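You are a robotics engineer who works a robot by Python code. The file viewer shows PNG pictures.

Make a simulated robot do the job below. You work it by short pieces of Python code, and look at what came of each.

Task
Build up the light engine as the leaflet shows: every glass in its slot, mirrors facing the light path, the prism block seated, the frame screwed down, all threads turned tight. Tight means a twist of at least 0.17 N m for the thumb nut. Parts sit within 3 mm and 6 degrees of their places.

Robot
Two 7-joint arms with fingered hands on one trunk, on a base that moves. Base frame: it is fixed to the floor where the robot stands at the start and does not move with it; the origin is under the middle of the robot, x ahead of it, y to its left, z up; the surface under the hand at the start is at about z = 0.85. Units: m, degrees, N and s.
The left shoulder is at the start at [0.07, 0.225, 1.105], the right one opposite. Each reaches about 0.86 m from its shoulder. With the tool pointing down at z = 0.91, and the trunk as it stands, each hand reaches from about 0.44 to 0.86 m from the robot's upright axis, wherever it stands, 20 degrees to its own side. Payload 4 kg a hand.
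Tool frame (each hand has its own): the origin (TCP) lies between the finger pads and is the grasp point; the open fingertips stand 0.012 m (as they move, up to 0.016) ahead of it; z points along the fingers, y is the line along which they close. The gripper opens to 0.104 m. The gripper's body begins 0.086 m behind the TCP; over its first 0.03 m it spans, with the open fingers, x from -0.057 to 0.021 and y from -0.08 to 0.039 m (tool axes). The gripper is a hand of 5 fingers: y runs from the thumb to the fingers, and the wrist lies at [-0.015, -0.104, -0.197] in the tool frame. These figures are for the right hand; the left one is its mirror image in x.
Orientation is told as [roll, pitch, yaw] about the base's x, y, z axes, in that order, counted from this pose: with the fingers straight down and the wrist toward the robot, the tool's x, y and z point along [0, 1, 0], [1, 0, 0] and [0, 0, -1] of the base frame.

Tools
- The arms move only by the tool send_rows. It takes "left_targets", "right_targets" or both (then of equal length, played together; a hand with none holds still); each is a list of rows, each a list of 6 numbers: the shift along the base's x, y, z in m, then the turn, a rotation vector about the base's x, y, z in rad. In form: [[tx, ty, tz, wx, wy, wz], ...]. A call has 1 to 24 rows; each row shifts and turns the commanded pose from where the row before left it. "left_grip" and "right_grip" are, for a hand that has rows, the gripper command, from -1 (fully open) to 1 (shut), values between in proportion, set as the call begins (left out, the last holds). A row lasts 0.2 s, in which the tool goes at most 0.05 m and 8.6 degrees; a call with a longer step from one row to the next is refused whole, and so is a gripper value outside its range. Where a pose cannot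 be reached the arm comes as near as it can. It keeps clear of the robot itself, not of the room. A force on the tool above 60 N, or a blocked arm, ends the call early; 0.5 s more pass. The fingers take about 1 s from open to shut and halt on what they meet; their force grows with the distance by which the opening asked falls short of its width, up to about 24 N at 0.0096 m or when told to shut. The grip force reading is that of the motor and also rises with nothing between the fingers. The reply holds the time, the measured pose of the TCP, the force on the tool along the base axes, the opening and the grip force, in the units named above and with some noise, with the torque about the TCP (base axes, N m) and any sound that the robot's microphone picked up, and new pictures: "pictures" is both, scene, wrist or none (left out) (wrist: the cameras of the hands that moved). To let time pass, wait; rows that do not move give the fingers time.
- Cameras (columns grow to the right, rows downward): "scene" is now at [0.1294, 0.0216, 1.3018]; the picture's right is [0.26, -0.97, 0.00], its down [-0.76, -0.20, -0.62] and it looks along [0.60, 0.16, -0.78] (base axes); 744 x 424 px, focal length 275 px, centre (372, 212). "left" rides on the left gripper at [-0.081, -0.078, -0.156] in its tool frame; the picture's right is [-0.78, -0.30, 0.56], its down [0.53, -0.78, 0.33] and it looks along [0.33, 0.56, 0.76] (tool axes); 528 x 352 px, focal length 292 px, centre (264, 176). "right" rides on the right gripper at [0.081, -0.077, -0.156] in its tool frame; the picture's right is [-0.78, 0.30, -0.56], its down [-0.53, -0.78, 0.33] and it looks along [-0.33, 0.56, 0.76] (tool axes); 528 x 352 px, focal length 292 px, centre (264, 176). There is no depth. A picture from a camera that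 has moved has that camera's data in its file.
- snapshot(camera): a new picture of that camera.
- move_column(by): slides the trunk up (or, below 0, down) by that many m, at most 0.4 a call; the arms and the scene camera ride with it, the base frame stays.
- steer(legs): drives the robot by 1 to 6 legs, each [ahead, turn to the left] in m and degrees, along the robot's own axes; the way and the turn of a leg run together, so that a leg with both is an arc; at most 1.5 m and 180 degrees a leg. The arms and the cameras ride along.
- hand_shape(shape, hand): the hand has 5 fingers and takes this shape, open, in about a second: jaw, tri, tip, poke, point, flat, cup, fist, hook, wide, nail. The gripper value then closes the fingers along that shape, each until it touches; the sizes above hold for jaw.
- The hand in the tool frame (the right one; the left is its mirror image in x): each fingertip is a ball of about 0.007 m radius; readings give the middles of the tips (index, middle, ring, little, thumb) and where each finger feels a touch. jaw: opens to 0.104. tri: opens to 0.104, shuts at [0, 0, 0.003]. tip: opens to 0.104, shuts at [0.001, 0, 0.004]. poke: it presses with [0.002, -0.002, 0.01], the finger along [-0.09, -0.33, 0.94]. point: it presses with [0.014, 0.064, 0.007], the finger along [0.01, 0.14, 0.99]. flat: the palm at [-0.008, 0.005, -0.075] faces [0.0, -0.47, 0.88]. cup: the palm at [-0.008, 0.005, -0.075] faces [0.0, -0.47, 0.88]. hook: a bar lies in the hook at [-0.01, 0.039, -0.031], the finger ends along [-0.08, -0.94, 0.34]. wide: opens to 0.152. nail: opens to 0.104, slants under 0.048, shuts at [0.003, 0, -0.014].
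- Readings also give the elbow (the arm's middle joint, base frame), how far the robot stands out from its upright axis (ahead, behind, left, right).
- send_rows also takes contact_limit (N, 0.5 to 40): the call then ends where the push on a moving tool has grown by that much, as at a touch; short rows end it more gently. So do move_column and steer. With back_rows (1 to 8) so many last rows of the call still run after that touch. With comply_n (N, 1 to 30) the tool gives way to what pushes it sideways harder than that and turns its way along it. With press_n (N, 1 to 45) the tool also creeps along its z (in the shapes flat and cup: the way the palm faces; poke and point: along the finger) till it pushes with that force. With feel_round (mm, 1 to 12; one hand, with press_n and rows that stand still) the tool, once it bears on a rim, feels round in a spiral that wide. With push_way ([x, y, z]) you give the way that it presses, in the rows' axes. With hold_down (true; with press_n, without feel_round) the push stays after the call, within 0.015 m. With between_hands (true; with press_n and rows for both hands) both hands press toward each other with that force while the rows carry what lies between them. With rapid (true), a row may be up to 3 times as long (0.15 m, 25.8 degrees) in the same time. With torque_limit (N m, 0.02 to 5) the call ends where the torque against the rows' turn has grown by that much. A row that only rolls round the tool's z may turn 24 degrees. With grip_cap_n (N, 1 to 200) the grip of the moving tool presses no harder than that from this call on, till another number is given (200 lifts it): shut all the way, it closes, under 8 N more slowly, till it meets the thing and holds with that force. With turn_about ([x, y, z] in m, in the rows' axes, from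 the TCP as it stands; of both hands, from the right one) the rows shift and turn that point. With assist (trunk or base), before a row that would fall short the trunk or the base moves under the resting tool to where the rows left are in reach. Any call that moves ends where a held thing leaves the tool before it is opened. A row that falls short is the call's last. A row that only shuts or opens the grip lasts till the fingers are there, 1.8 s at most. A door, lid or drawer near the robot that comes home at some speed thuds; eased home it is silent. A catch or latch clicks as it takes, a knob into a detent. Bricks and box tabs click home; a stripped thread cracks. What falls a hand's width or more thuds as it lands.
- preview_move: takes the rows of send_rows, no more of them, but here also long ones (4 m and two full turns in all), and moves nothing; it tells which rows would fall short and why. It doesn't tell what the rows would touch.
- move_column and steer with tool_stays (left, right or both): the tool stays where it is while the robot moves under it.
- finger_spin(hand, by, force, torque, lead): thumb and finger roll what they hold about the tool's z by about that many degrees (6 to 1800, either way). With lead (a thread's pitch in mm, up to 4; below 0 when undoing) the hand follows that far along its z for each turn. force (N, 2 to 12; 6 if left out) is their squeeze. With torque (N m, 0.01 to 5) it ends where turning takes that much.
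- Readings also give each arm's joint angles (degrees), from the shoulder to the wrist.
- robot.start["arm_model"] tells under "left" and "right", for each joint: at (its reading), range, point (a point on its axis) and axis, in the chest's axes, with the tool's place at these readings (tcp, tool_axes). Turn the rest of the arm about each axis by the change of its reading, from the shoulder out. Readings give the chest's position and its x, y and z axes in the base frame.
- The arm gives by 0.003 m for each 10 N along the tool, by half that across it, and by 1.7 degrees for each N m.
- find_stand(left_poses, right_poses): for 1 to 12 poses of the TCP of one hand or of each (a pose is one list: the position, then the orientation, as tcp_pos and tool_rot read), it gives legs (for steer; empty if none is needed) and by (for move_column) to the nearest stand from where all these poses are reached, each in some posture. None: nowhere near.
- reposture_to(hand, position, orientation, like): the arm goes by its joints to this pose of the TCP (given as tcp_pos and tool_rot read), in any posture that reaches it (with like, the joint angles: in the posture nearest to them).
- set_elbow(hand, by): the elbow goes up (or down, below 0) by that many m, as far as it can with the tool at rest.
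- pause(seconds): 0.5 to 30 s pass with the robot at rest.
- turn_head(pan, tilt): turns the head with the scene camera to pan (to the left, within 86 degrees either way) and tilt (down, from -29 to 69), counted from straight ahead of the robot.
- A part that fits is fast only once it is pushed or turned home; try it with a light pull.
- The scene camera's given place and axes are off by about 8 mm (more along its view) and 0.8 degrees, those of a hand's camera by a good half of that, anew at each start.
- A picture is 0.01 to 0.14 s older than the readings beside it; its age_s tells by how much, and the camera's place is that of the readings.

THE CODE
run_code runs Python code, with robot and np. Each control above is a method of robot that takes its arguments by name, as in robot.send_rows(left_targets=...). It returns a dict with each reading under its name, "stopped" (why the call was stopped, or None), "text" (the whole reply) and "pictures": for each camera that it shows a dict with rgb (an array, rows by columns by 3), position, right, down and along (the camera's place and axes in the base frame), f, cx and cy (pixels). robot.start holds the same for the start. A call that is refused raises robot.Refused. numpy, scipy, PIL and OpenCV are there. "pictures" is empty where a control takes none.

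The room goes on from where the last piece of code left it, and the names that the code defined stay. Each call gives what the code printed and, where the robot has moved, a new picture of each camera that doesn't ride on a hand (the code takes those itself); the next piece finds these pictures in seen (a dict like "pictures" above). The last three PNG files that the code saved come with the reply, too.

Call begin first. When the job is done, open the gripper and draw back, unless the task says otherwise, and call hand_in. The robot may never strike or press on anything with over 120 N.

Request:
begin()

```text
The code runs in /workdir/runs/start0.
time: 0.0
left_tcp_pos: [0.4998, 0.3497, 1.1881]
left_tool_rot: [0.1, 0.0, 0.0]
left_ft_force: [0.5, -1.0, 0.2]
left_wrist_torque: [0.0, 0.02, 0.05]
left_grip_width: 0.1037
left_finger_force: 0.0
left_shape: jaw
left_fingertips: [[-0.0058, 0.0582, 0.0026], [0.0106, 0.0585, 0.0034], [0.0278, 0.06, 0.0002], [0.0429, 0.0573, -0.0194], [-0.0002, -0.058, 0.0024]]
left_joint angles: [92.9, 54.8, -37.0, 97.5, 72.6, -115.2, 29.8]
left_elbow: [0.2686, 0.4893, 1.1303]
right_tcp_pos: [0.5089, -0.0225, 1.1227]
right_tool_rot: [0.1, 0.0, 0.0]
right_ft_force: [0.3, -0.1, 0.2]
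right_wrist_torque: [0.01, -0.01, 0.02]
right_grip_width: 0.1034
right_finger_force: 0.0
right_shape: jaw
right_fingertips: [[0.0061, 0.0583, 0.003], [-0.0112, 0.0588, 0.004], [-0.0277, 0.0585, 0.0001], [-0.0431, 0.0572, -0.0193], [-0.0005, -0.0589, 0.001]]
right_joint angles: [104.9, 19.9, -68.0, 100.8, -108.6, 106.8, -105.9]
right_elbow: [0.376, -0.3199, 1.194]
trunk travel left (down, up): [-0.6, 0.34]
robot x, y, heading: [-0.0002, 0.0017, -0.1]
stands out: [0.584, 0.27, 0.567, 0.388]
chest position: [0.0001, -0.0004, 1.1045]
chest axes: [[1.0, 0.0, -0.0002], [0.0, 1.0, -0.0001], [0.0002, 0.0001, 1.0]]
head pan, tilt: [15.1, 51.5]
at 0 s; pictures: scene
```

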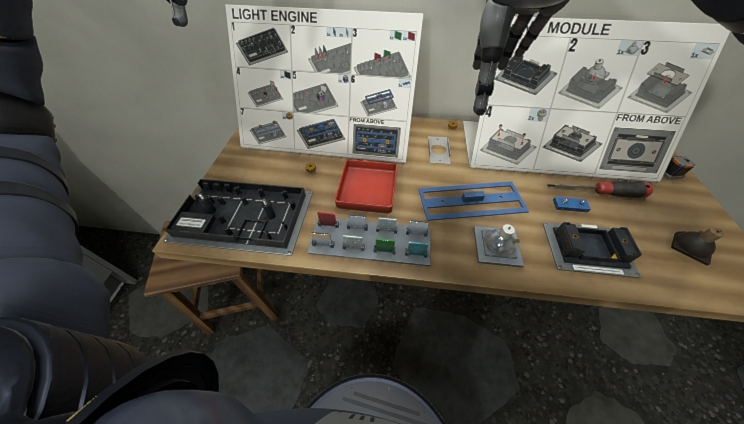

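```python
from PIL import Image
import os, json
print(os.getcwd())
print(robot.start.keys())
for k,v in robot.start.items():
    if k not in('pictures','text'): print(k, v)
def save(p,name,scale=1,box=None):
    im=Image.fromarray(p['rgb'] if isinstance(p,dict) else p)
    if box: im=im.crop(box)
    if scale!=1: im=im.resize((int(im.width*scale),int(im.height*scale)),Image.LANCZOS)
    im.save(name)
s=robot.snapshot(camera='scene'); print(s.keys())
P=s['pictures']['scene']
print({k:v for k,v in P.items() if k!='rgb'})
save(P,'a.png',5,(215,0,435,170))
l=robot.snapshot(camera='left')['pictures']['left']; r=robot.snapshot(camera='right')['pictures']['right']
save(l,'l.png',2); save(r,'r.png',2)
```

```text
/workdir/runs/start0
dict_keys(['stopped', 'text', 'time', 'left_tcp_pos', 'left_tool_rot', 'left_ft_force', 'left_wrist_torque', 'left_grip_width', 'left_finger_force', 'left_shape', 'left_fingertips', 'left_joint angles', 'left_elbow', 'right_tcp_pos', 'right_tool_rot', 'right_ft_force', 'right_wrist_torque', 'right_grip_width', 'right_finger_force', 'right_shape', 'right_fingertips', 'right_joint angles', 'right_elbow', 'trunk travel left (down, up)', 'robot x, y, heading', 'stands out', 'chest position', 'chest axes', 'head pan, tilt', 'pictures', 'arm_model'])
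stopped None
time 0.0
left_tcp_pos [0.4998, 0.3497, 1.1881]
left_tool_rot [0.1, 0.0, 0.0]
left_ft_force [0.5, -1.0, 0.2]
left_wrist_torque [0.0, 0.02, 0.05]
left_grip_width 0.1037
left_finger_force 0.0
left_shape jaw
left_fingertips [[-0.0058, 0.0582, 0.0026], [0.0106, 0.0585, 0.0034], [0.0278, 0.06, 0.0002], [0.0429, 0.0573, -0.0194], [-0.0002, -0.058, 0.0024]]
left_joint angles [92.9, 54.8, -37.0, 97.5, 72.6, -115.2, 29.8]
left_elbow [0.2686, 0.4893, 1.1303]
right_tcp_pos [0.5089, -0.0225, 1.1227]
right_tool_rot [0.1, 0.0, 0.0]
right_ft_force [0.3, -0.1, 0.2]
right_wrist_torque [0.01, -0.01, 0.02]
right_grip_width 0.1034
right_finger_force 0.0
right_shape jaw
right_fingertips [[0.0061, 0.0583, 0.003], [-0.0112, 0.0588, 0.004], [-0.0277, 0.0585, 0.0001], [-0.0431, 0.0572, -0.0193], [-0.0005, -0.0589, 0.001]]
right_joint angles [104.9, 19.9, -68.0, 100.8, -108.6, 106.8, -105.9]
right_elbow [0.376, -0.3199, 1.194]
trunk travel left (down, up) [-0.6, 0.34]
robot x, y, heading [-0.0002, 0.0017, -0.1]
stands out [0.584, 0.27, 0.567, 0.388]
chest position [0.0001, -0.0004, 1.1045]
chest axes [[1.0, 0.0, -0.0002], [0.0, 1.0, -0.0001], [0.0002, 0.0001, 1.0]]
head pan, tilt [15.1, 51.5]
arm_model {'left': {'at': [92.9, 54.79, -36.95, 97.52, 72.57, -115.17, 29.77], 'range': [[-66.0, 170.0], [-23.0, 147.0], [-147.0, 147.0], [2.0, 144.0], [-164.0, 164.0], [-115.0, 115.0], [-172.0, 172.0]], 'point': [[0.0698, 0.1549, 0.0001], [0.0698, 0.2249, 0.0001], [0.1268, 0.3057, 0.003], [0.2688, 0.4876, 0.0263], [0.3182, 0.4581, 0.1096], [0.3963, 0.3631, 0.2808], [0.4294, 0.3632, 0.2369]], 'axis': [[0.0, -1.0, -0.0001], [-0.0508, -0.0001, 0.9987], [-0.5758, -0.8171, -0.0294], [0.6827, -0.4606, -0.5673], [-0.3707, 0.4507, -0.8121], [-0.3964, -0.8675, -0.3005], [-0.6025, -0.0012, 0.7981]], 'slides':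 [False, False, False, False, False, False, False], 'tcp': [0.5009, 0.3484, 0.0836], 'tool_axes': [[0.0002, 1.0, 0.0016], [1.0, -0.0002, 0.0009], [0.0009, 0.0016, -1.0]]}, 'right': {'at': [104.85, 19.89, -68.04, 100.77, -108.63, 106.85, -105.93], 'range': [[-66.0, 170.0], [-23.0, 147.0], [-147.0, 147.0], [2.0, 144.0], [-164.0, 164.0], [-115.0, 115.0], [-172.0, 172.0]], 'point': [[0.0698, -0.1551, 0.0001], [0.0698, -0.2251, 0.0], [0.1598, -0.2588, 0.0239], [0.3739, -0.32, 0.0885], [0.3961, -0.2321, 0.1335], [0.4035, -0.0381, 0.2157], [0.4366, -0.0381, 0.1718]], 'axis': [[0.0, -1.0, -0.0001], [0.2566, 0.0001, -0.9665], [0.9089, -0.3402, 0.2412], [-0.3609, -0.3518, 0.8637], [0.0354, 0.9203, 0.3896], [-0.7679, 0.2746, -0.5788], [0.6019, 0.0, -0.7986]], 'slides': [False, False, False, False, False, False, False], 'tcp': [0.508, -0.0231, 0.0184], 'tool_axes': [[0.0001, 1.0, 0.0001], [1.0, -0.0001, 0.0001], [0.0001, 0.0001, -1.0]]}}
dict_keys(['stopped', 'text', 'taken', 'pictures'])
{'position': array([0.1294, 0.0216, 1.3018]), 'right': array([ 2.611e-01, -9.653e-01,  1.000e-04]), 'down': array([-0.7559, -0.2046, -0.6219]), 'along': array([ 0.6003,  0.1623, -0.7831]), 'f': 274.9, 'cx': 372.0, 'cy': 212.0, 'age_s': 0.135}
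at 0 s; pictures: a.png, l.png, r.png
```

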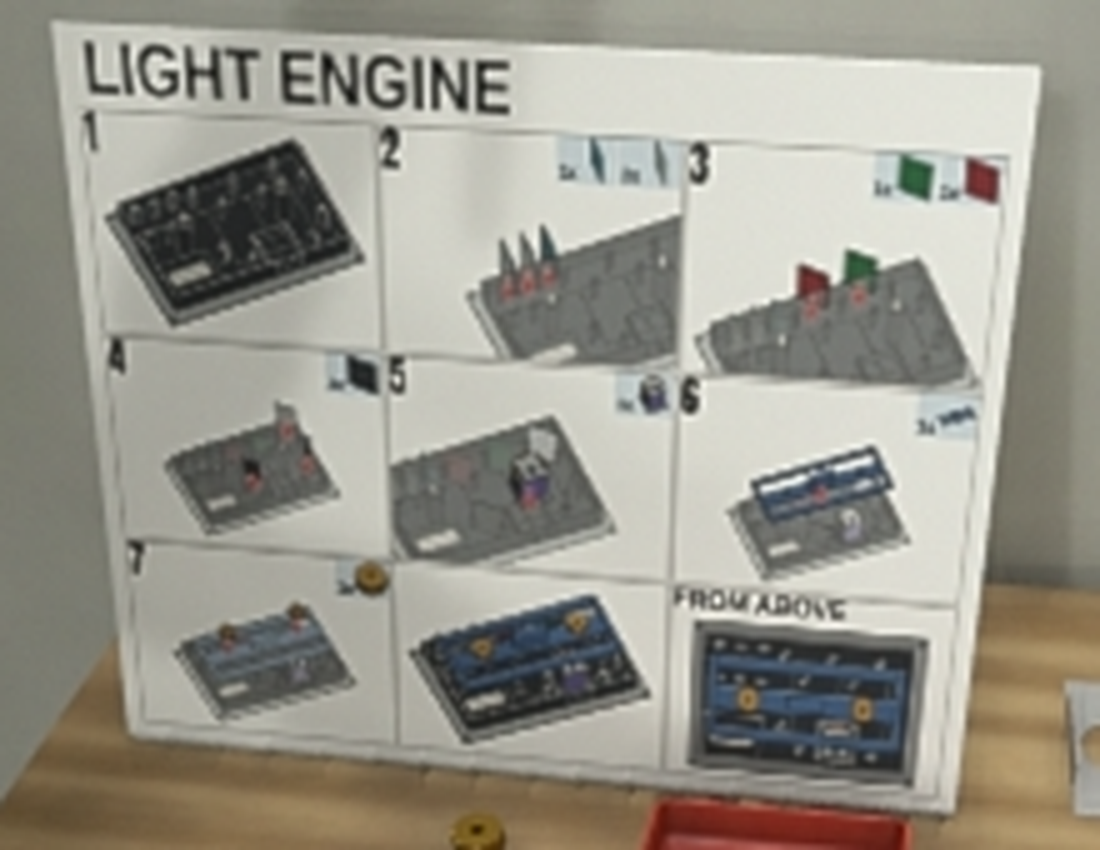

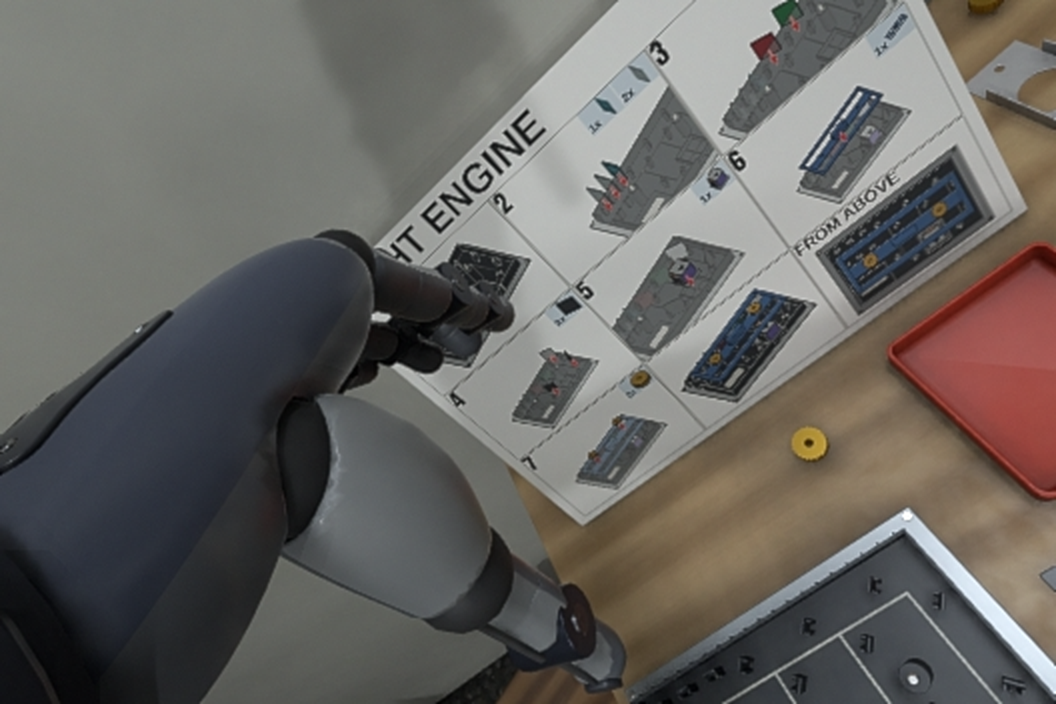

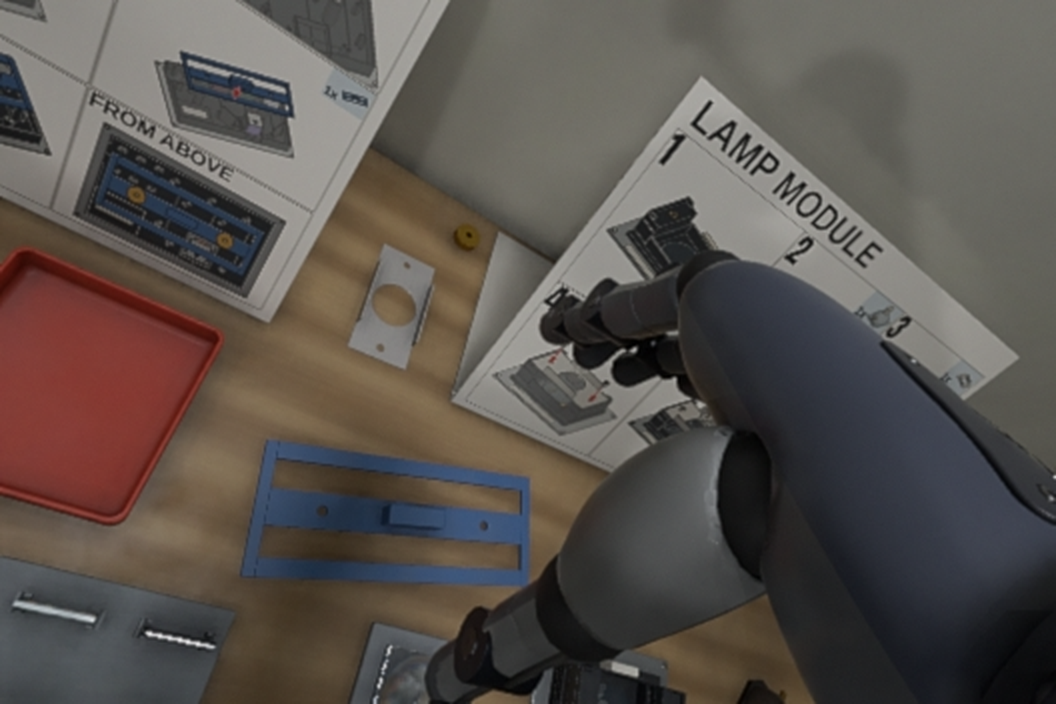

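```python
save(P,'a.png',6,(150,160,330,270))
save(P,'b.png',6,(300,150,540,280))
save(P,'c.png',4,(420,100,744,300))
def ray(p,u,v):
    d=p['along']+p['right']*(u-p['cx'])/p['f']+p['down']*(v-p['cy'])/p['f']
    return np.array(p['position']),d/np.linalg.norm(d)
def onz(p,u,v,z):
    o,d=ray(p,u,v); return o+d*(z-o[2])/d[2]
def proj(p,X):
    X=np.array(X)-p['position']
    return np.stack([p['cx']+p['f']*(X@p['right'])/(X@p['along']),p['cy']+p['f']*(X@p['down'])/(X@p['along'])],-1)
np.set_printoptions(precision=4,suppress=True,linewidth=160)
for n,(u,v) in dict(hFL=(165,242),hFR=(292,254),hBR=(312,191),rackFL=(308,253),rackFR=(431,265),rackBR=(429,221),nut1=(310,168),nut2=(452,125),frame=(473,199),leafL=(240,147),leafR=(406,163),edgeL=(153,252),edgeR=(743,310),tray=(366,186),lamp=(499,245)).items():
    print(n,onz(P,u,v,0.85))
```

```text
hFL [0.2999 0.4818 0.85  ]
hFR [0.3397 0.2335 0.85  ]
hBR [0.4986 0.2603 0.85  ]
rackFL [0.3495 0.2055 0.85  ]
rackFR [ 0.3849 -0.0206  0.85  ]
rackBR [ 0.4835 -0.0035  0.85  ]
nut1 [0.5672 0.2944 0.85  ]
nut2 [ 0.8349 -0.0199  0.85  ]
frame [ 0.5682 -0.0879  0.85  ]
leafL [0.5937 0.5005 0.85  ]
leafR [0.6451 0.0749 0.85  ]
edgeL [0.2754 0.4878 0.85  ]
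edgeR [ 0.4366 -0.5241  0.85  ]
tray [0.5449 0.1481 0.85  ]
lamp [ 0.4614 -0.1408  0.85  ]
at 0 s; pictures: a.png, b.png, c.png
```

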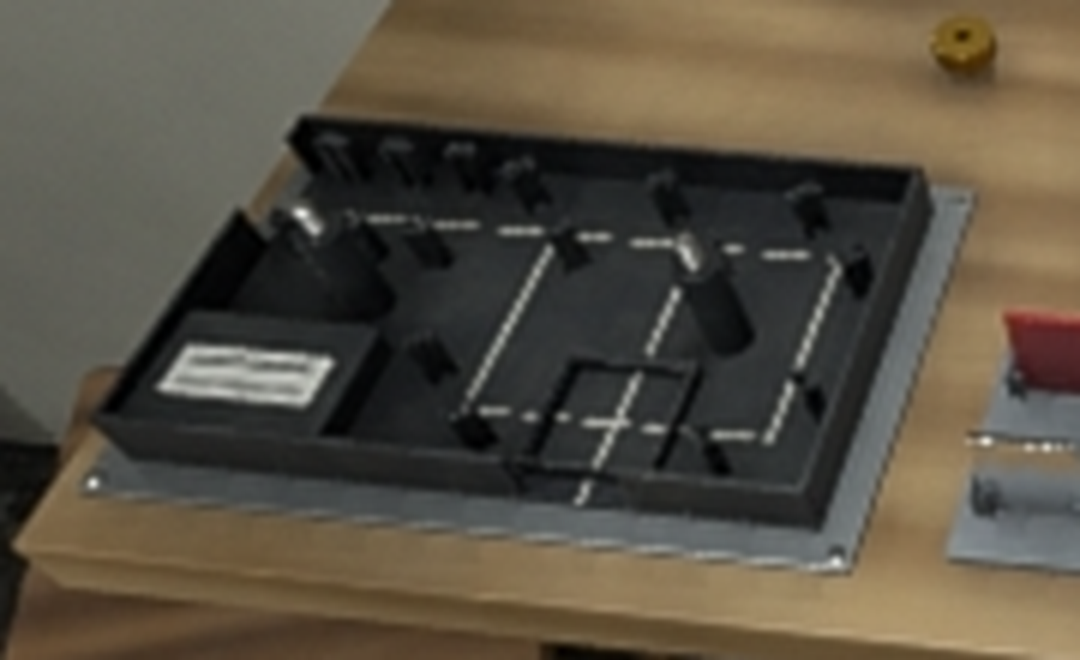

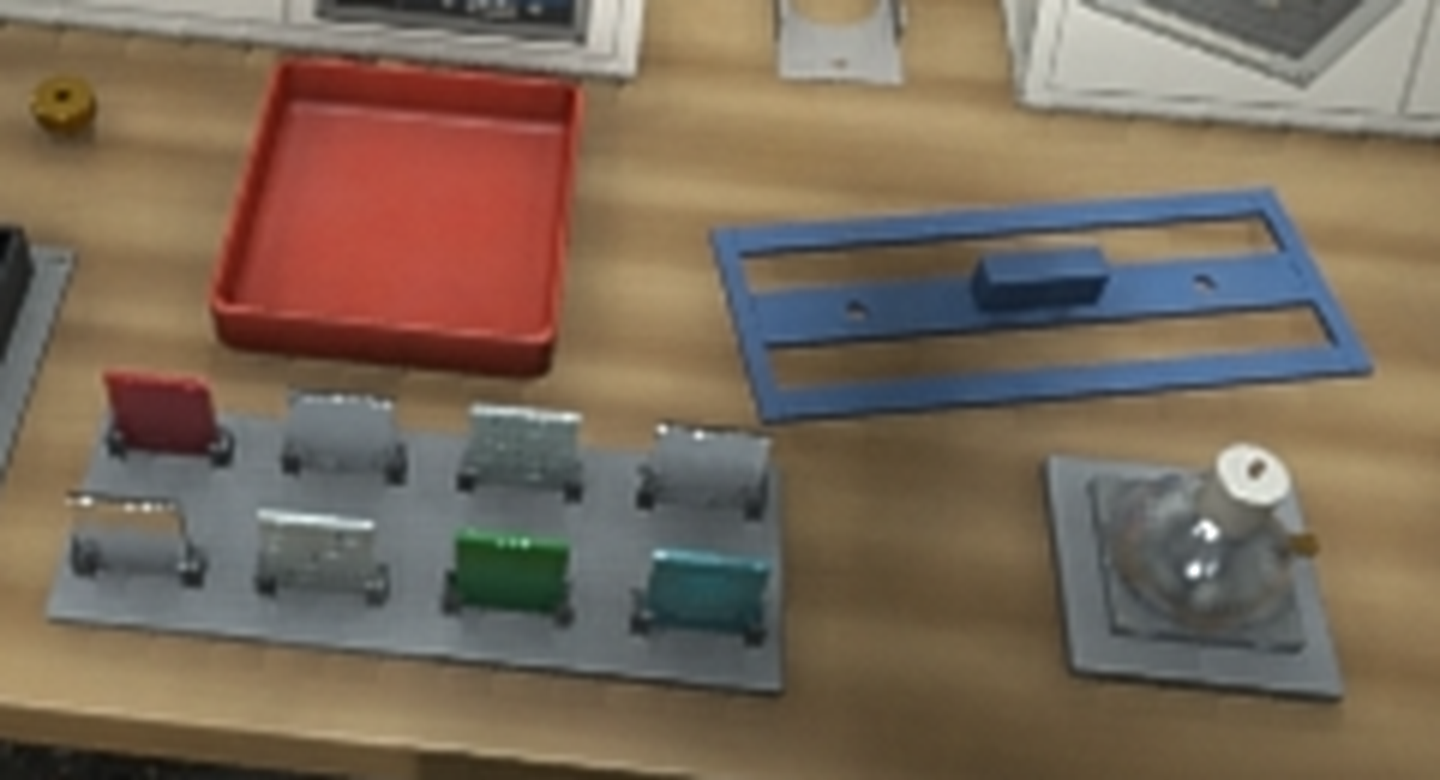

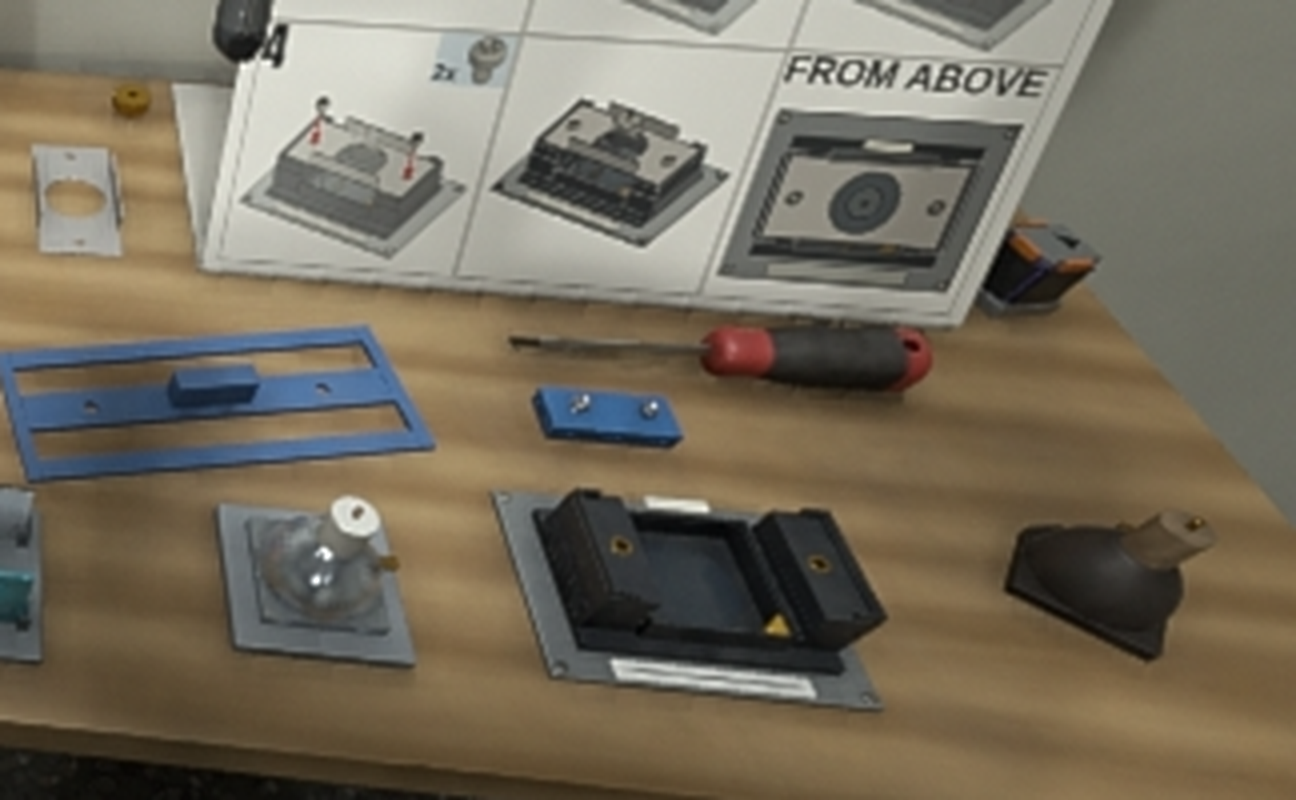

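```python
from scipy.spatial.transform import Rotation as Rot
import cv2, time, pickle
R0=np.array([[0,1,0],[1,0,0],[0,0,-1.]]).T
def Rof(rpy): return Rot.from_euler('xyz',rpy,degrees=True).as_matrix()@R0
def rpyof(R): return Rot.from_matrix(R@R0.T).as_euler('xyz',degrees=True)
ST={}
def upd(r):
    for k,v in r.items():
        if k not in('pictures','text','arm_model'): ST[k]=v
    return r
upd(robot.start)
def pose(h): return np.array(ST[h+'_tcp_pos']),Rof(ST[h+'_tool_rot'])
def tri(obs):
    A=np.zeros((3,3));b=np.zeros(3)
    for p,u,v in obs:
        o,d=ray(p,u,v);M=np.eye(3)-np.outer(d,d);A+=M;b+=M@o
    X=np.linalg.solve(A,b)
    return X,[np.round(proj(p,X)-[u,v],1) for p,u,v in obs]
print(tri([(P,406,162),(l,1028/2,212/2),(r,268/2,320/2)]))
print(tri([(P,240,147),(l,583/2,524/2)]))
print(tri([(P,310,167),(l,809/2,442/2)]))
print(tri([(P,452,124),(r,466/2,236/2)]))
# digit 3, digit 2
print(tri([(P,215+697/5,163/5),(l,659/2,53/2)]))
print(tri([(P,215+390/5,148/5),(l,503/2,203/2)]))
print(onz(P,680,170,0.86))
print({k:v for k,v in l.items() if k!='rgb'})
import inspect
print([m for m in dir(robot) if not m.startswith('_')])
```

```text
(array([0.6266, 0.0757, 0.8665]), [array([-1.1,  0.7]), array([ 1.3, -1.4]), array([ 0.7, -0.6])])
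(array([0.5832, 0.4897, 0.8602]), [array([-0.,  0.]), array([ 0., -0.])])
(array([0.5544, 0.2862, 0.8662]), [array([-0.1,  0.1]), array([ 0.1, -0.2])])
(array([ 0.7857, -0.0167,  0.8845]), [array([ 0.1, -0. ]), array([-0.2, -0.1])])
(array([0.7447, 0.2261, 1.0861]), [array([-0.1,  0.1]), array([ 0. , -0.2])])
(array([0.7302, 0.3589, 1.0847]), [array([-0.3,  0.2]), array([ 0.1, -0.5])])
[ 0.7769 -0.5486  0.86  ]
{'position': array([0.4237, 0.2671, 1.345 ]), 'right': array([-0.2958, -0.776 , -0.5569]), 'down': array([-0.7768,  0.5348, -0.3326]), 'along': array([ 0.556 ,  0.3342, -0.761 ]), 'f': 292.4, 'cx': 264.0, 'cy': 176.0, 'age_s': 0.141}
['Refused', 'start']
at 0 s; pictures: none, as the robot has not moved
```

```python
def rows_to(h,pos,R,step=0.03,astep=6,nmin=1,frm=None):
    p0,Ra=pose(h) if frm is None else frm
    dp=np.array(pos)-p0; w=Rot.from_matrix(R@Ra.T).as_rotvec()
    n=int(max(nmin,np.ceil(np.linalg.norm(dp)/step),np.ceil(np.degrees(np.linalg.norm(w))/astep)))
    return [list(map(float,np.r_[dp/n,w/n]))]*n
def brief(h,r=None):
    s=f"{h} t={ST['time']:.1f} p={np.array(ST[h+'_tcp_pos'])} rot={ST[h+'_tool_rot']} F={ST[h+'_ft_force']} T={ST[h+'_wrist_torque']} w={ST[h+'_grip_width']} gf={ST[h+'_finger_force']}"
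    if r is not None and r.get('stopped'): s+=' STOP:'+str(r['stopped'])
    print(s)
def extra(r):
    # lines of the reply that are not plain readings
    keys=('time','left_tcp','right_tcp','left_tool','right_tool','left_ft','right_ft','left_wrist','right_wrist','left_grip_w','right_grip_w','left_finger_f','right_finger_f','left_shape','right_shape','left_fingertips','right_fingertips','left_joint','right_joint','left_elbow','right_elbow','trunk travel','robot x','stands out','chest','head pan')
    for ln in r['text'].split('\n'):
        if ln.strip() and not ln.startswith(keys): print('   |',ln)
def send(h,rows,grip=None,quiet=False,**kw):
    r=None
    for i in range(0,len(rows),24):
        a={h+'_targets':rows[i:i+24]}
        if grip is not None: a[h+'_grip']=grip
        r=upd(robot.send_rows(**a,**kw))
        if not quiet or r['stopped']: extra(r)
        if r['stopped']: break
    if not quiet or r['stopped']: brief(h,r)
    return r
def goto(h,pos,R=None,step=0.03,astep=6,**kw):
    if R is None: R=pose(h)[1]
    R=np.array(R)
    if R.shape==(3,): R=Rof(R)
    return send(h,rows_to(h,pos,R,step,astep),**kw)
def prev(h,pos,R):
    R=np.array(R)
    if R.shape==(3,): R=Rof(R)
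    rows=rows_to(h,pos,R,0.05,8)
    if len(rows)>24:
        rows=[list(np.array(rows[0])*len(rows)/24)]*24
    r=robot.preview_move(**{h+'_targets':rows}); print(r['text']); return r
CAM={'left':dict(p=np.array([-0.081,-0.078,-0.156]),r=np.array([-0.78,-0.30,0.56]),d=np.array([0.53,-0.78,0.33]),a=np.array([0.33,0.56,0.76])),
     'right':dict(p=np.array([0.081,-0.077,-0.156]),r=np.array([-0.78,0.30,-0.56]),d=np.array([-0.53,-0.78,0.33]),a=np.array([-0.33,0.56,0.76]))}
def viewpose(h,X,dist,R,uv=(264,176)):
    R=np.array(R)
    if R.shape==(3,): R=Rof(R)
    c=CAM[h]; d=c['a']+c['r']*(uv[0]-264)/292+c['d']*(uv[1]-176)/292; d/=np.linalg.norm(d)
    return np.array(X)-R@(c['p']+d*dist)
SH={}
def snap(cam,name=None,n=1):
    ps=[robot.snapshot(camera=cam)['pictures'][cam] for i in range(n)]
    p=dict(ps[0])
    if n>1:
        p['rgb']=np.mean([q['rgb'].astype(float) for q in ps],0).round().astype(np.uint8)
        for k in('position','right','down','along'): p[k]=np.mean([q[k] for q in ps],0)
    if cam!='scene': p['tcp'],p['R']=pose(cam)
    p['cam']=cam
    if name: SH[name]=p
    return p
for rpy in ([0,-30,0],[0,-30,-10],[0,-20,-10]):
    R=Rof(rpy); print(rpy,R@CAM['left']['a'],viewpose('left',[0.71,0.29,1.04],0.30,R,(330,130)))
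    prev('left',viewpose('left',[0.71,0.29,1.04],0.30,R,(330,130)),R)
```

```text
[0, -30, 0] [ 0.865   0.33   -0.3782] [0.5813 0.3507 1.0638]
every row is in reach
left fingertips at the last pose, as now bent (base frame): [[0.634, 0.344, 1.09], [0.636, 0.361, 1.09], [0.635, 0.378, 1.094], [0.623, 0.393, 1.109], [0.533, 0.35, 1.033]]
[0, -30, -10] [ 0.9091  0.1748 -0.3782] [0.5938 0.3722 1.0638]
every row is in reach
left fingertips at the last pose, as now bent (base frame): [[0.645, 0.356, 1.09], [0.649, 0.373, 1.09], [0.651, 0.39, 1.094], [0.642, 0.406, 1.109], [0.546, 0.38, 1.033]]
[0, -20, -10] [ 0.8315  0.1885 -0.5226] [0.5998 0.3711 1.0858]
every row is in reach
left fingertips at the last pose, as now bent (base frame): [[0.655, 0.354, 1.103], [0.659, 0.371, 1.103], [0.661, 0.388, 1.107], [0.655, 0.404, 1.123], [0.547, 0.379, 1.064]]
at 0 s; pictures: scene
```

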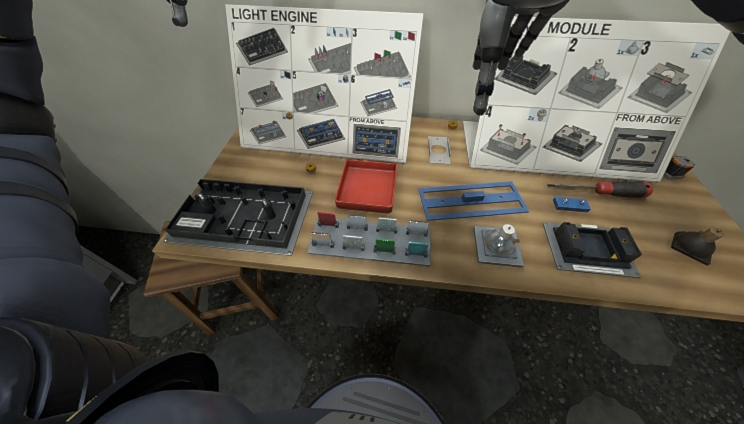

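```python
R=Rof([0,-30,-10])
r=goto('left',[0.59,0.372,1.07],R)
p=snap('left','leaf1',3); save(p,'a.png',2.5)
print(ST['left_joint angles'])
```

```text
| left joints allow a turn about the tool's z of: [180.0, -150.0]
left t=1.7 p=[0.5901 0.3704 1.0701] rot=[0.0, -30.1, -10.1] F=[0.5, -0.8, 0.3] T=[0.01, -0.02, 0.0] w=0.1037 gf=0.0
[54.8, 77.3, -34.2, 110.8, 66.0, -49.3, 24.6]
at 2 s; pictures: scene, a.png
```

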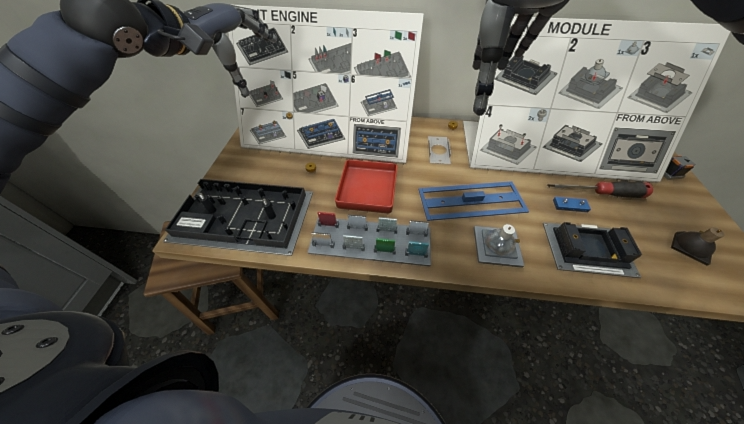

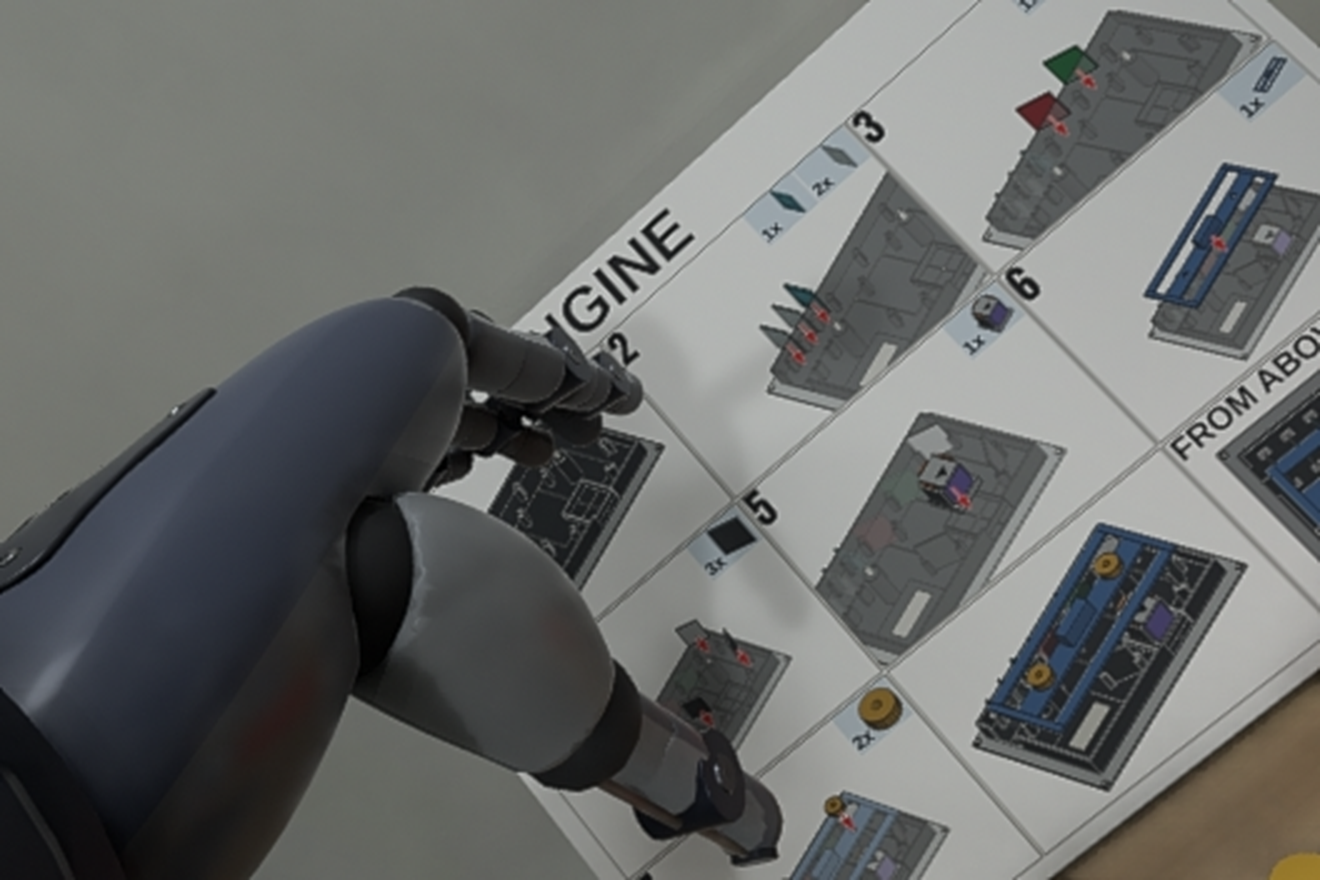

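```python
p=SH['leaf1']
A=[tri([(l,659/2,53/2),(p,868/2.5,128/2.5),(P,215+697/5,163/5)]),
tri([(l,503/2,203/2),(p,622/2.5,352/2.5),(P,215+390/5,148/5)]),
tri([(l,738/2,160/2),(p,1021/2.5,283/2.5),(P,215+690/5,396/5)]),
tri([(l,640/2,379/2),(p,879/2.5,707/2.5),(P,215+371/5,577/5)]),
tri([(l,586/2,291/2),(p,762/2.5,510/2.5),(P,215+397/5,377/5)])]
for a in A: print(a)
def rect(p,O,ex,ey,w,h,res,interp=cv2.INTER_CUBIC):
    # O = top left corner, ex to the right, ey downward
    nx,ny=int(w/res),int(h/res)
    gx,gy=np.meshgrid((np.arange(nx)+.5)*res,(np.arange(ny)+.5)*res)
    X=np.array(O)+gx[...,None]*np.array(ex)+gy[...,None]*np.array(ey)
    uv=proj(p,X).astype(np.float32)-0.5
    return cv2.remap(p['rgb'],uv[...,0],uv[...,1],interp)
a=np.radians(7); lex=np.array([np.sin(a),-np.cos(a),0]); lean=np.radians(30)
lup=np.array([np.cos(a)*np.sin(lean),np.sin(a)*np.sin(lean),np.cos(lean)])
LN=np.cross(lex,lup); print(LN)
LO=A[0][0]
for a_ in A: print((a_[0]-LO)@LN,(a_[0]-LO)@lex,(a_[0]-LO)@lup)
save(rect(p,LO-0.3*lex+0.06*lup,lex,-lup,0.46,0.36,0.00035),'a.png')
```

```text
(array([0.7456, 0.2263, 1.0855]), [array([-0.2, -0. ]), array([ 0. , -0.4]), array([-0. ,  0.2])])
(array([0.7324, 0.3605, 1.0833]), [array([-0.7, -0.3]), array([ 0.9, -0.7]), array([-0.4,  0.4])])
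(array([0.7025, 0.2203, 1.0091]), [array([-0.7, -0.2]), array([ 0.8, -0.6]), array([-0.2,  0.3])])
(array([0.6409, 0.3651, 0.9332]), [array([-0.2, -0.6]), array([ 0.7, -1.4]), array([-0.8,  0.5])])
(array([0.687 , 0.3545, 1.0076]), [array([-0.5, -0.3]), array([ 0.7, -0.9]), array([-0.5,  0.4])])
[-0.8596 -0.1055  0.5   ]
0.0 0.0 0.0
-0.003919332919461038 -0.13486915687309314 -0.00022792940226910532
-0.0005334594592969601 0.0007020708959983321 -0.08789387017046645
-0.000766573816942864 -0.15053480849018827 -0.17538065347413626
-0.002130120366555818 -0.1344009817323403 -0.08867834591171397
at 2 s; pictures: a.png
```

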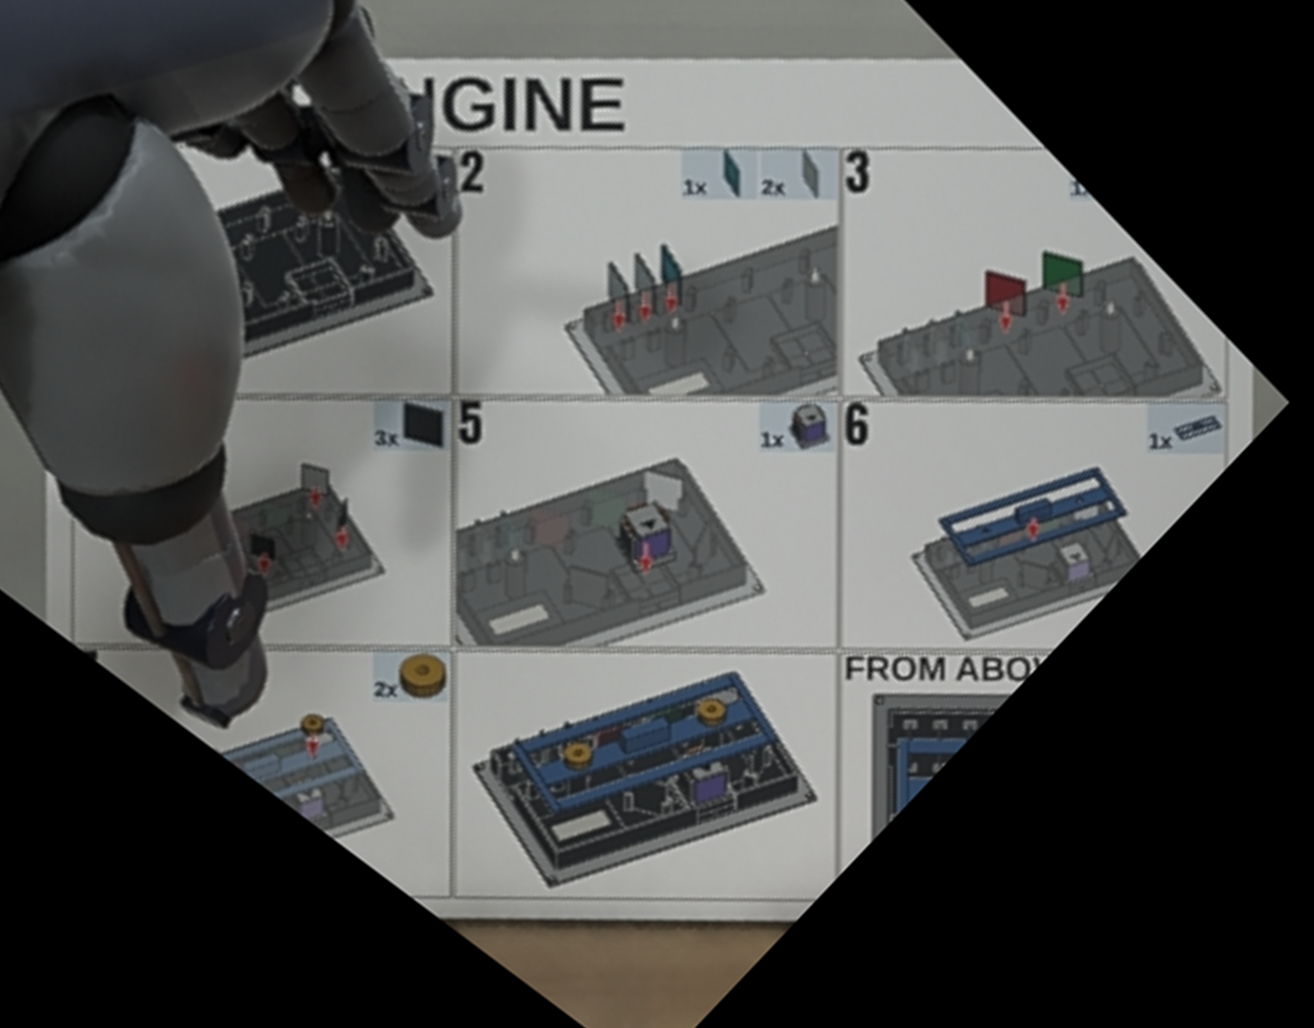

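```python
def handpts(h,pos,R):
    s=1 if h=='right' else -1
    pts=np.array([[0.006,0.059,0.011],[-0.011,0.066,0.005],[-0.028,0.066,0],[-0.05,0.06,-0.019],[0,-0.066,0.008],[0.024,0.074,-0.05],[-0.058,0.074,-0.05],[0.024,-0.068,-0.06],[0.081,-0.077,-0.156]])*[s,1,1]
    return pos+pts@R.T
def panel(c,r_): return LO+lex*[-0.207,-0.073,0.062][c]+lup*[-0.035,-0.123,-0.21][r_]
R=Rof([0,-30,10])
for c,r_ in [(0,1),(1,0),(1,1),(2,2)]:
    X=viewpose('left',panel(c,r_),0.235,R,(390,150))
    print(X,((handpts('left',X,R)-LO)@LN).min(),handpts('left',X,R)[:,2].min())
```

```text
[0.5922 0.5064 1.01  ] 0.025241124322105533 0.97005145040998
[0.6522 0.3788 1.0862] 0.0252411243221056 1.0462616859430107
[0.6086 0.3734 1.01  ] 0.02524112432210561 0.97005145040998
[0.5819 0.2341 0.9346] 0.025241124322105665 0.8947072402807339
at 2 s; pictures: none, as the robot has not moved
```

```python
ims=[]
def prect(p,c,r_,res=0.00016):
    return rect(p,panel(c,r_)-0.07*lex+0.047*lup,lex,-lup,0.14,0.094,res)
for c,r_ in [(1,0),(1,1),(0,1)]:
    X=viewpose('left',panel(c,r_),0.245,R,(390,150))
    r=goto('left',X,R,quiet=True)
    p=snap('left',f'pan{c}{r_}',4)
    save(prect(p,c,r_,0.00012),f'p{c}{r_}.png')
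brief('left')
```

```text
left t=5.7 p=[0.5835 0.5083 1.015 ] rot=[0.0, -29.9, 10.1] F=[-0.5, 0.4, 0.5] T=[-0.01, -0.01, -0.02] w=0.1037 gf=0.0
at 6 s; pictures: scene, p10.png, p11.png, p01.png
```

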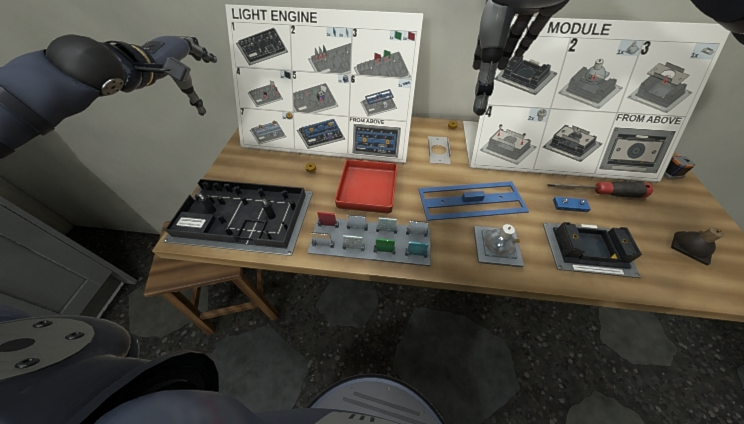

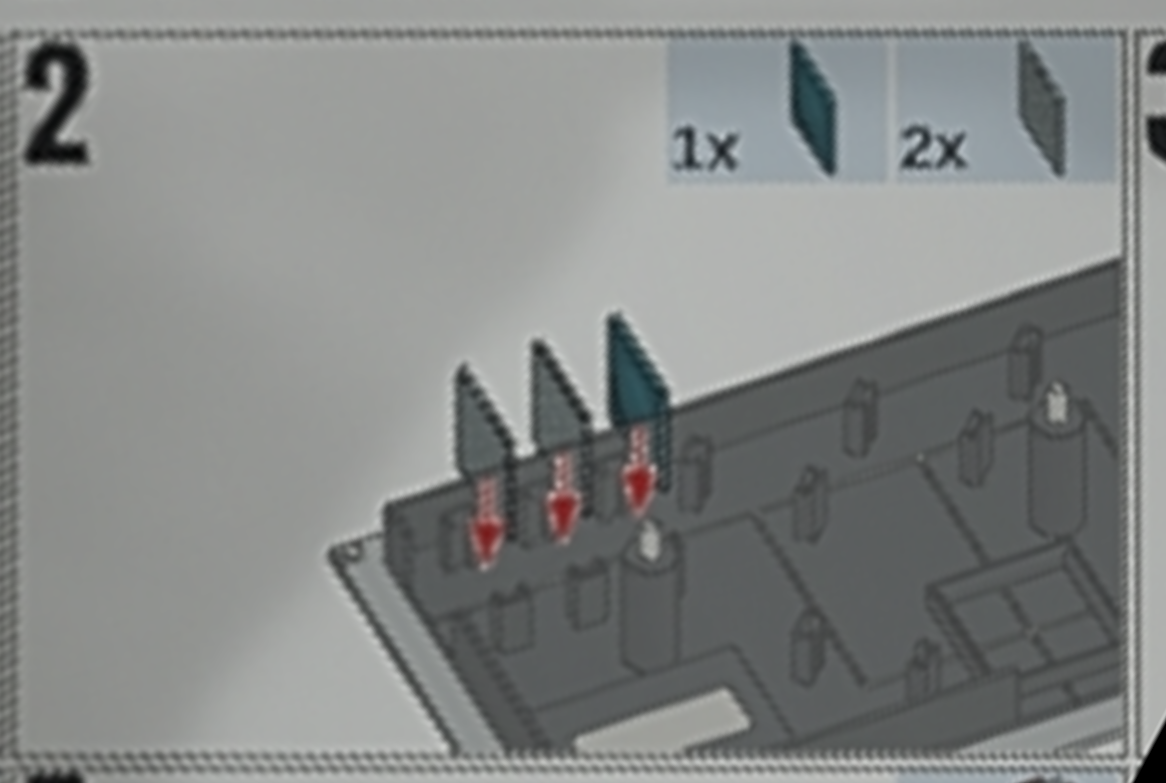

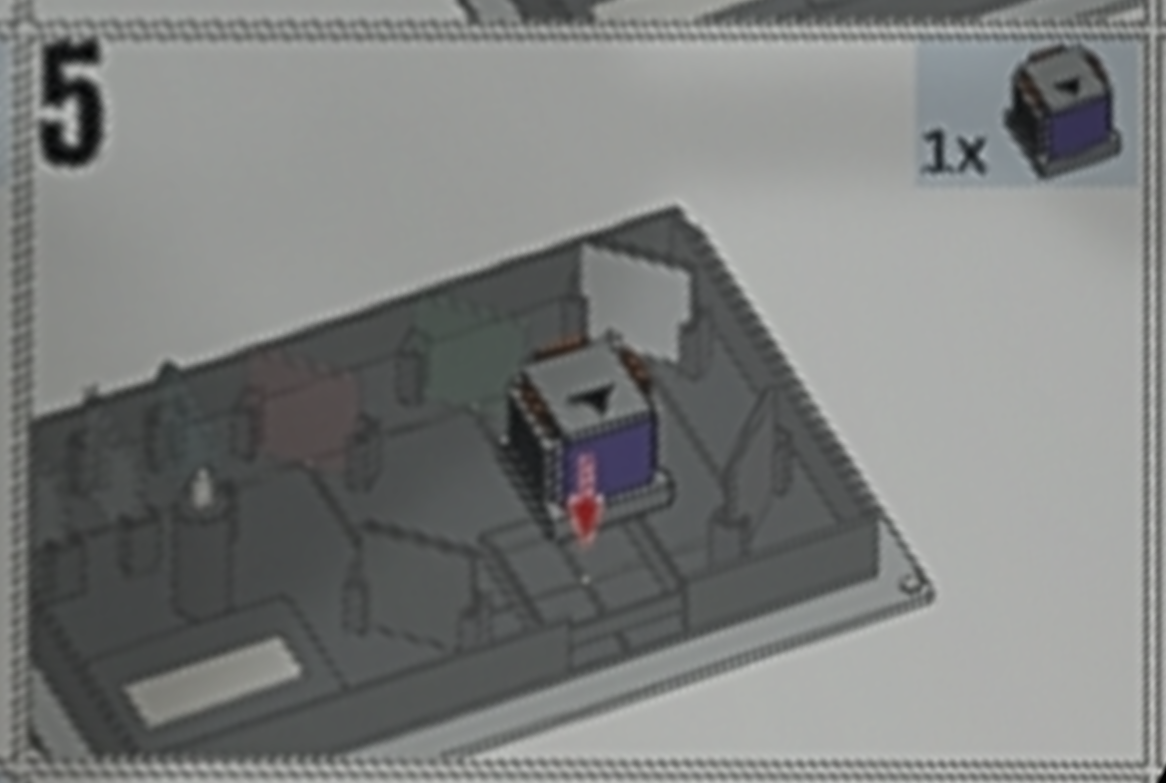

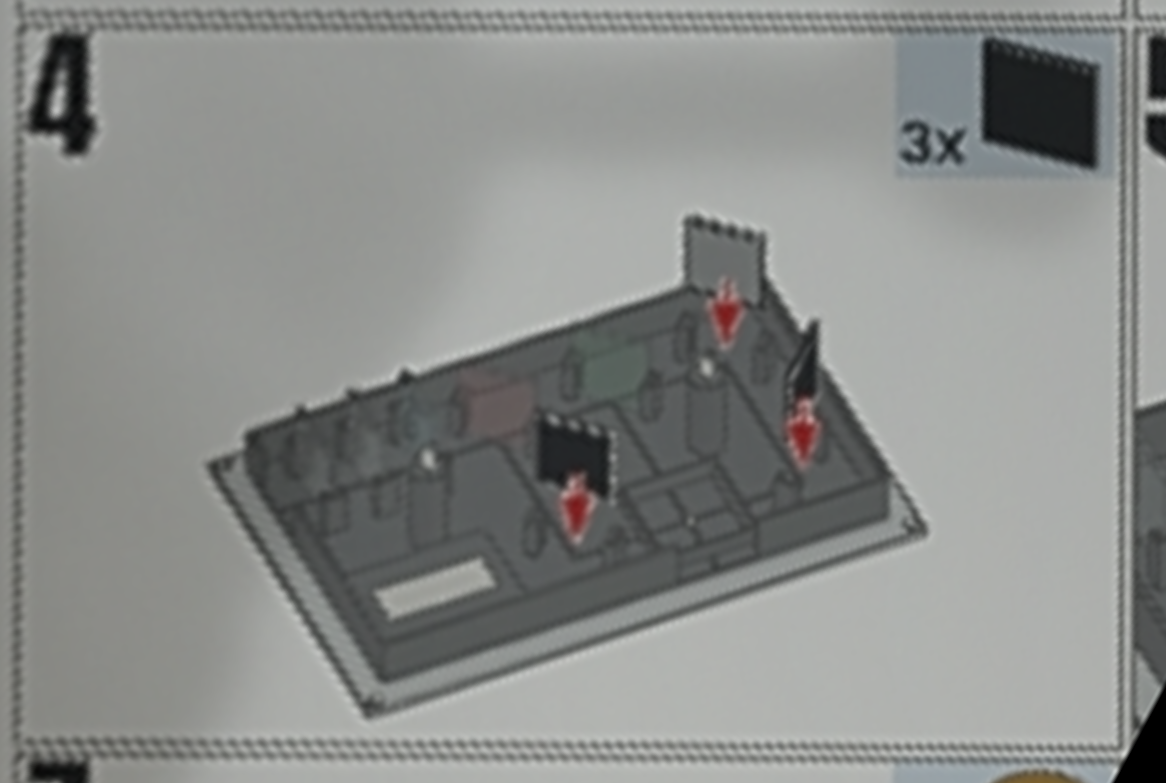

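```python
for c,r_,d in [(2,0,0.245),(2,1,0.245),(2,2,0.26)]:
    Rr=Rof([0,-30,10]) if r_<2 else Rof([0,-15,10])
    X=viewpose('left',panel(c,r_),d,Rr,(390,150))
    print(X,((handpts('left',X,Rr)-LO)@LN).min(),handpts('left',X,Rr)[:,2].min())
    assert ((handpts('left',X,Rr)-LO)@LN).min()>0.02
    r=goto('left',X,Rr,quiet=True)
    p=snap('left',f'pan{c}{r_}',4)
    save(prect(p,c,r_,0.00012),f'p{c}{r_}.png')
brief('left')
```

```text
[0.6603 0.2438 1.0916] 0.03522955533307979 1.0516700017144482
[0.6167 0.2384 1.0154] 0.035229555333079914 0.9754597661814177
[0.5748 0.2341 0.9655] 0.03629483730868768 0.9406643936823385
left t=10.5 p=[0.5741 0.2332 0.9665] rot=[-0.3, -15.0, 9.6] F=[0.3, 0.0, -0.1] T=[0.0, -0.04, 0.0] w=0.1037 gf=0.0
at 11 s; pictures: scene, p20.png, p21.png, p22.png
```

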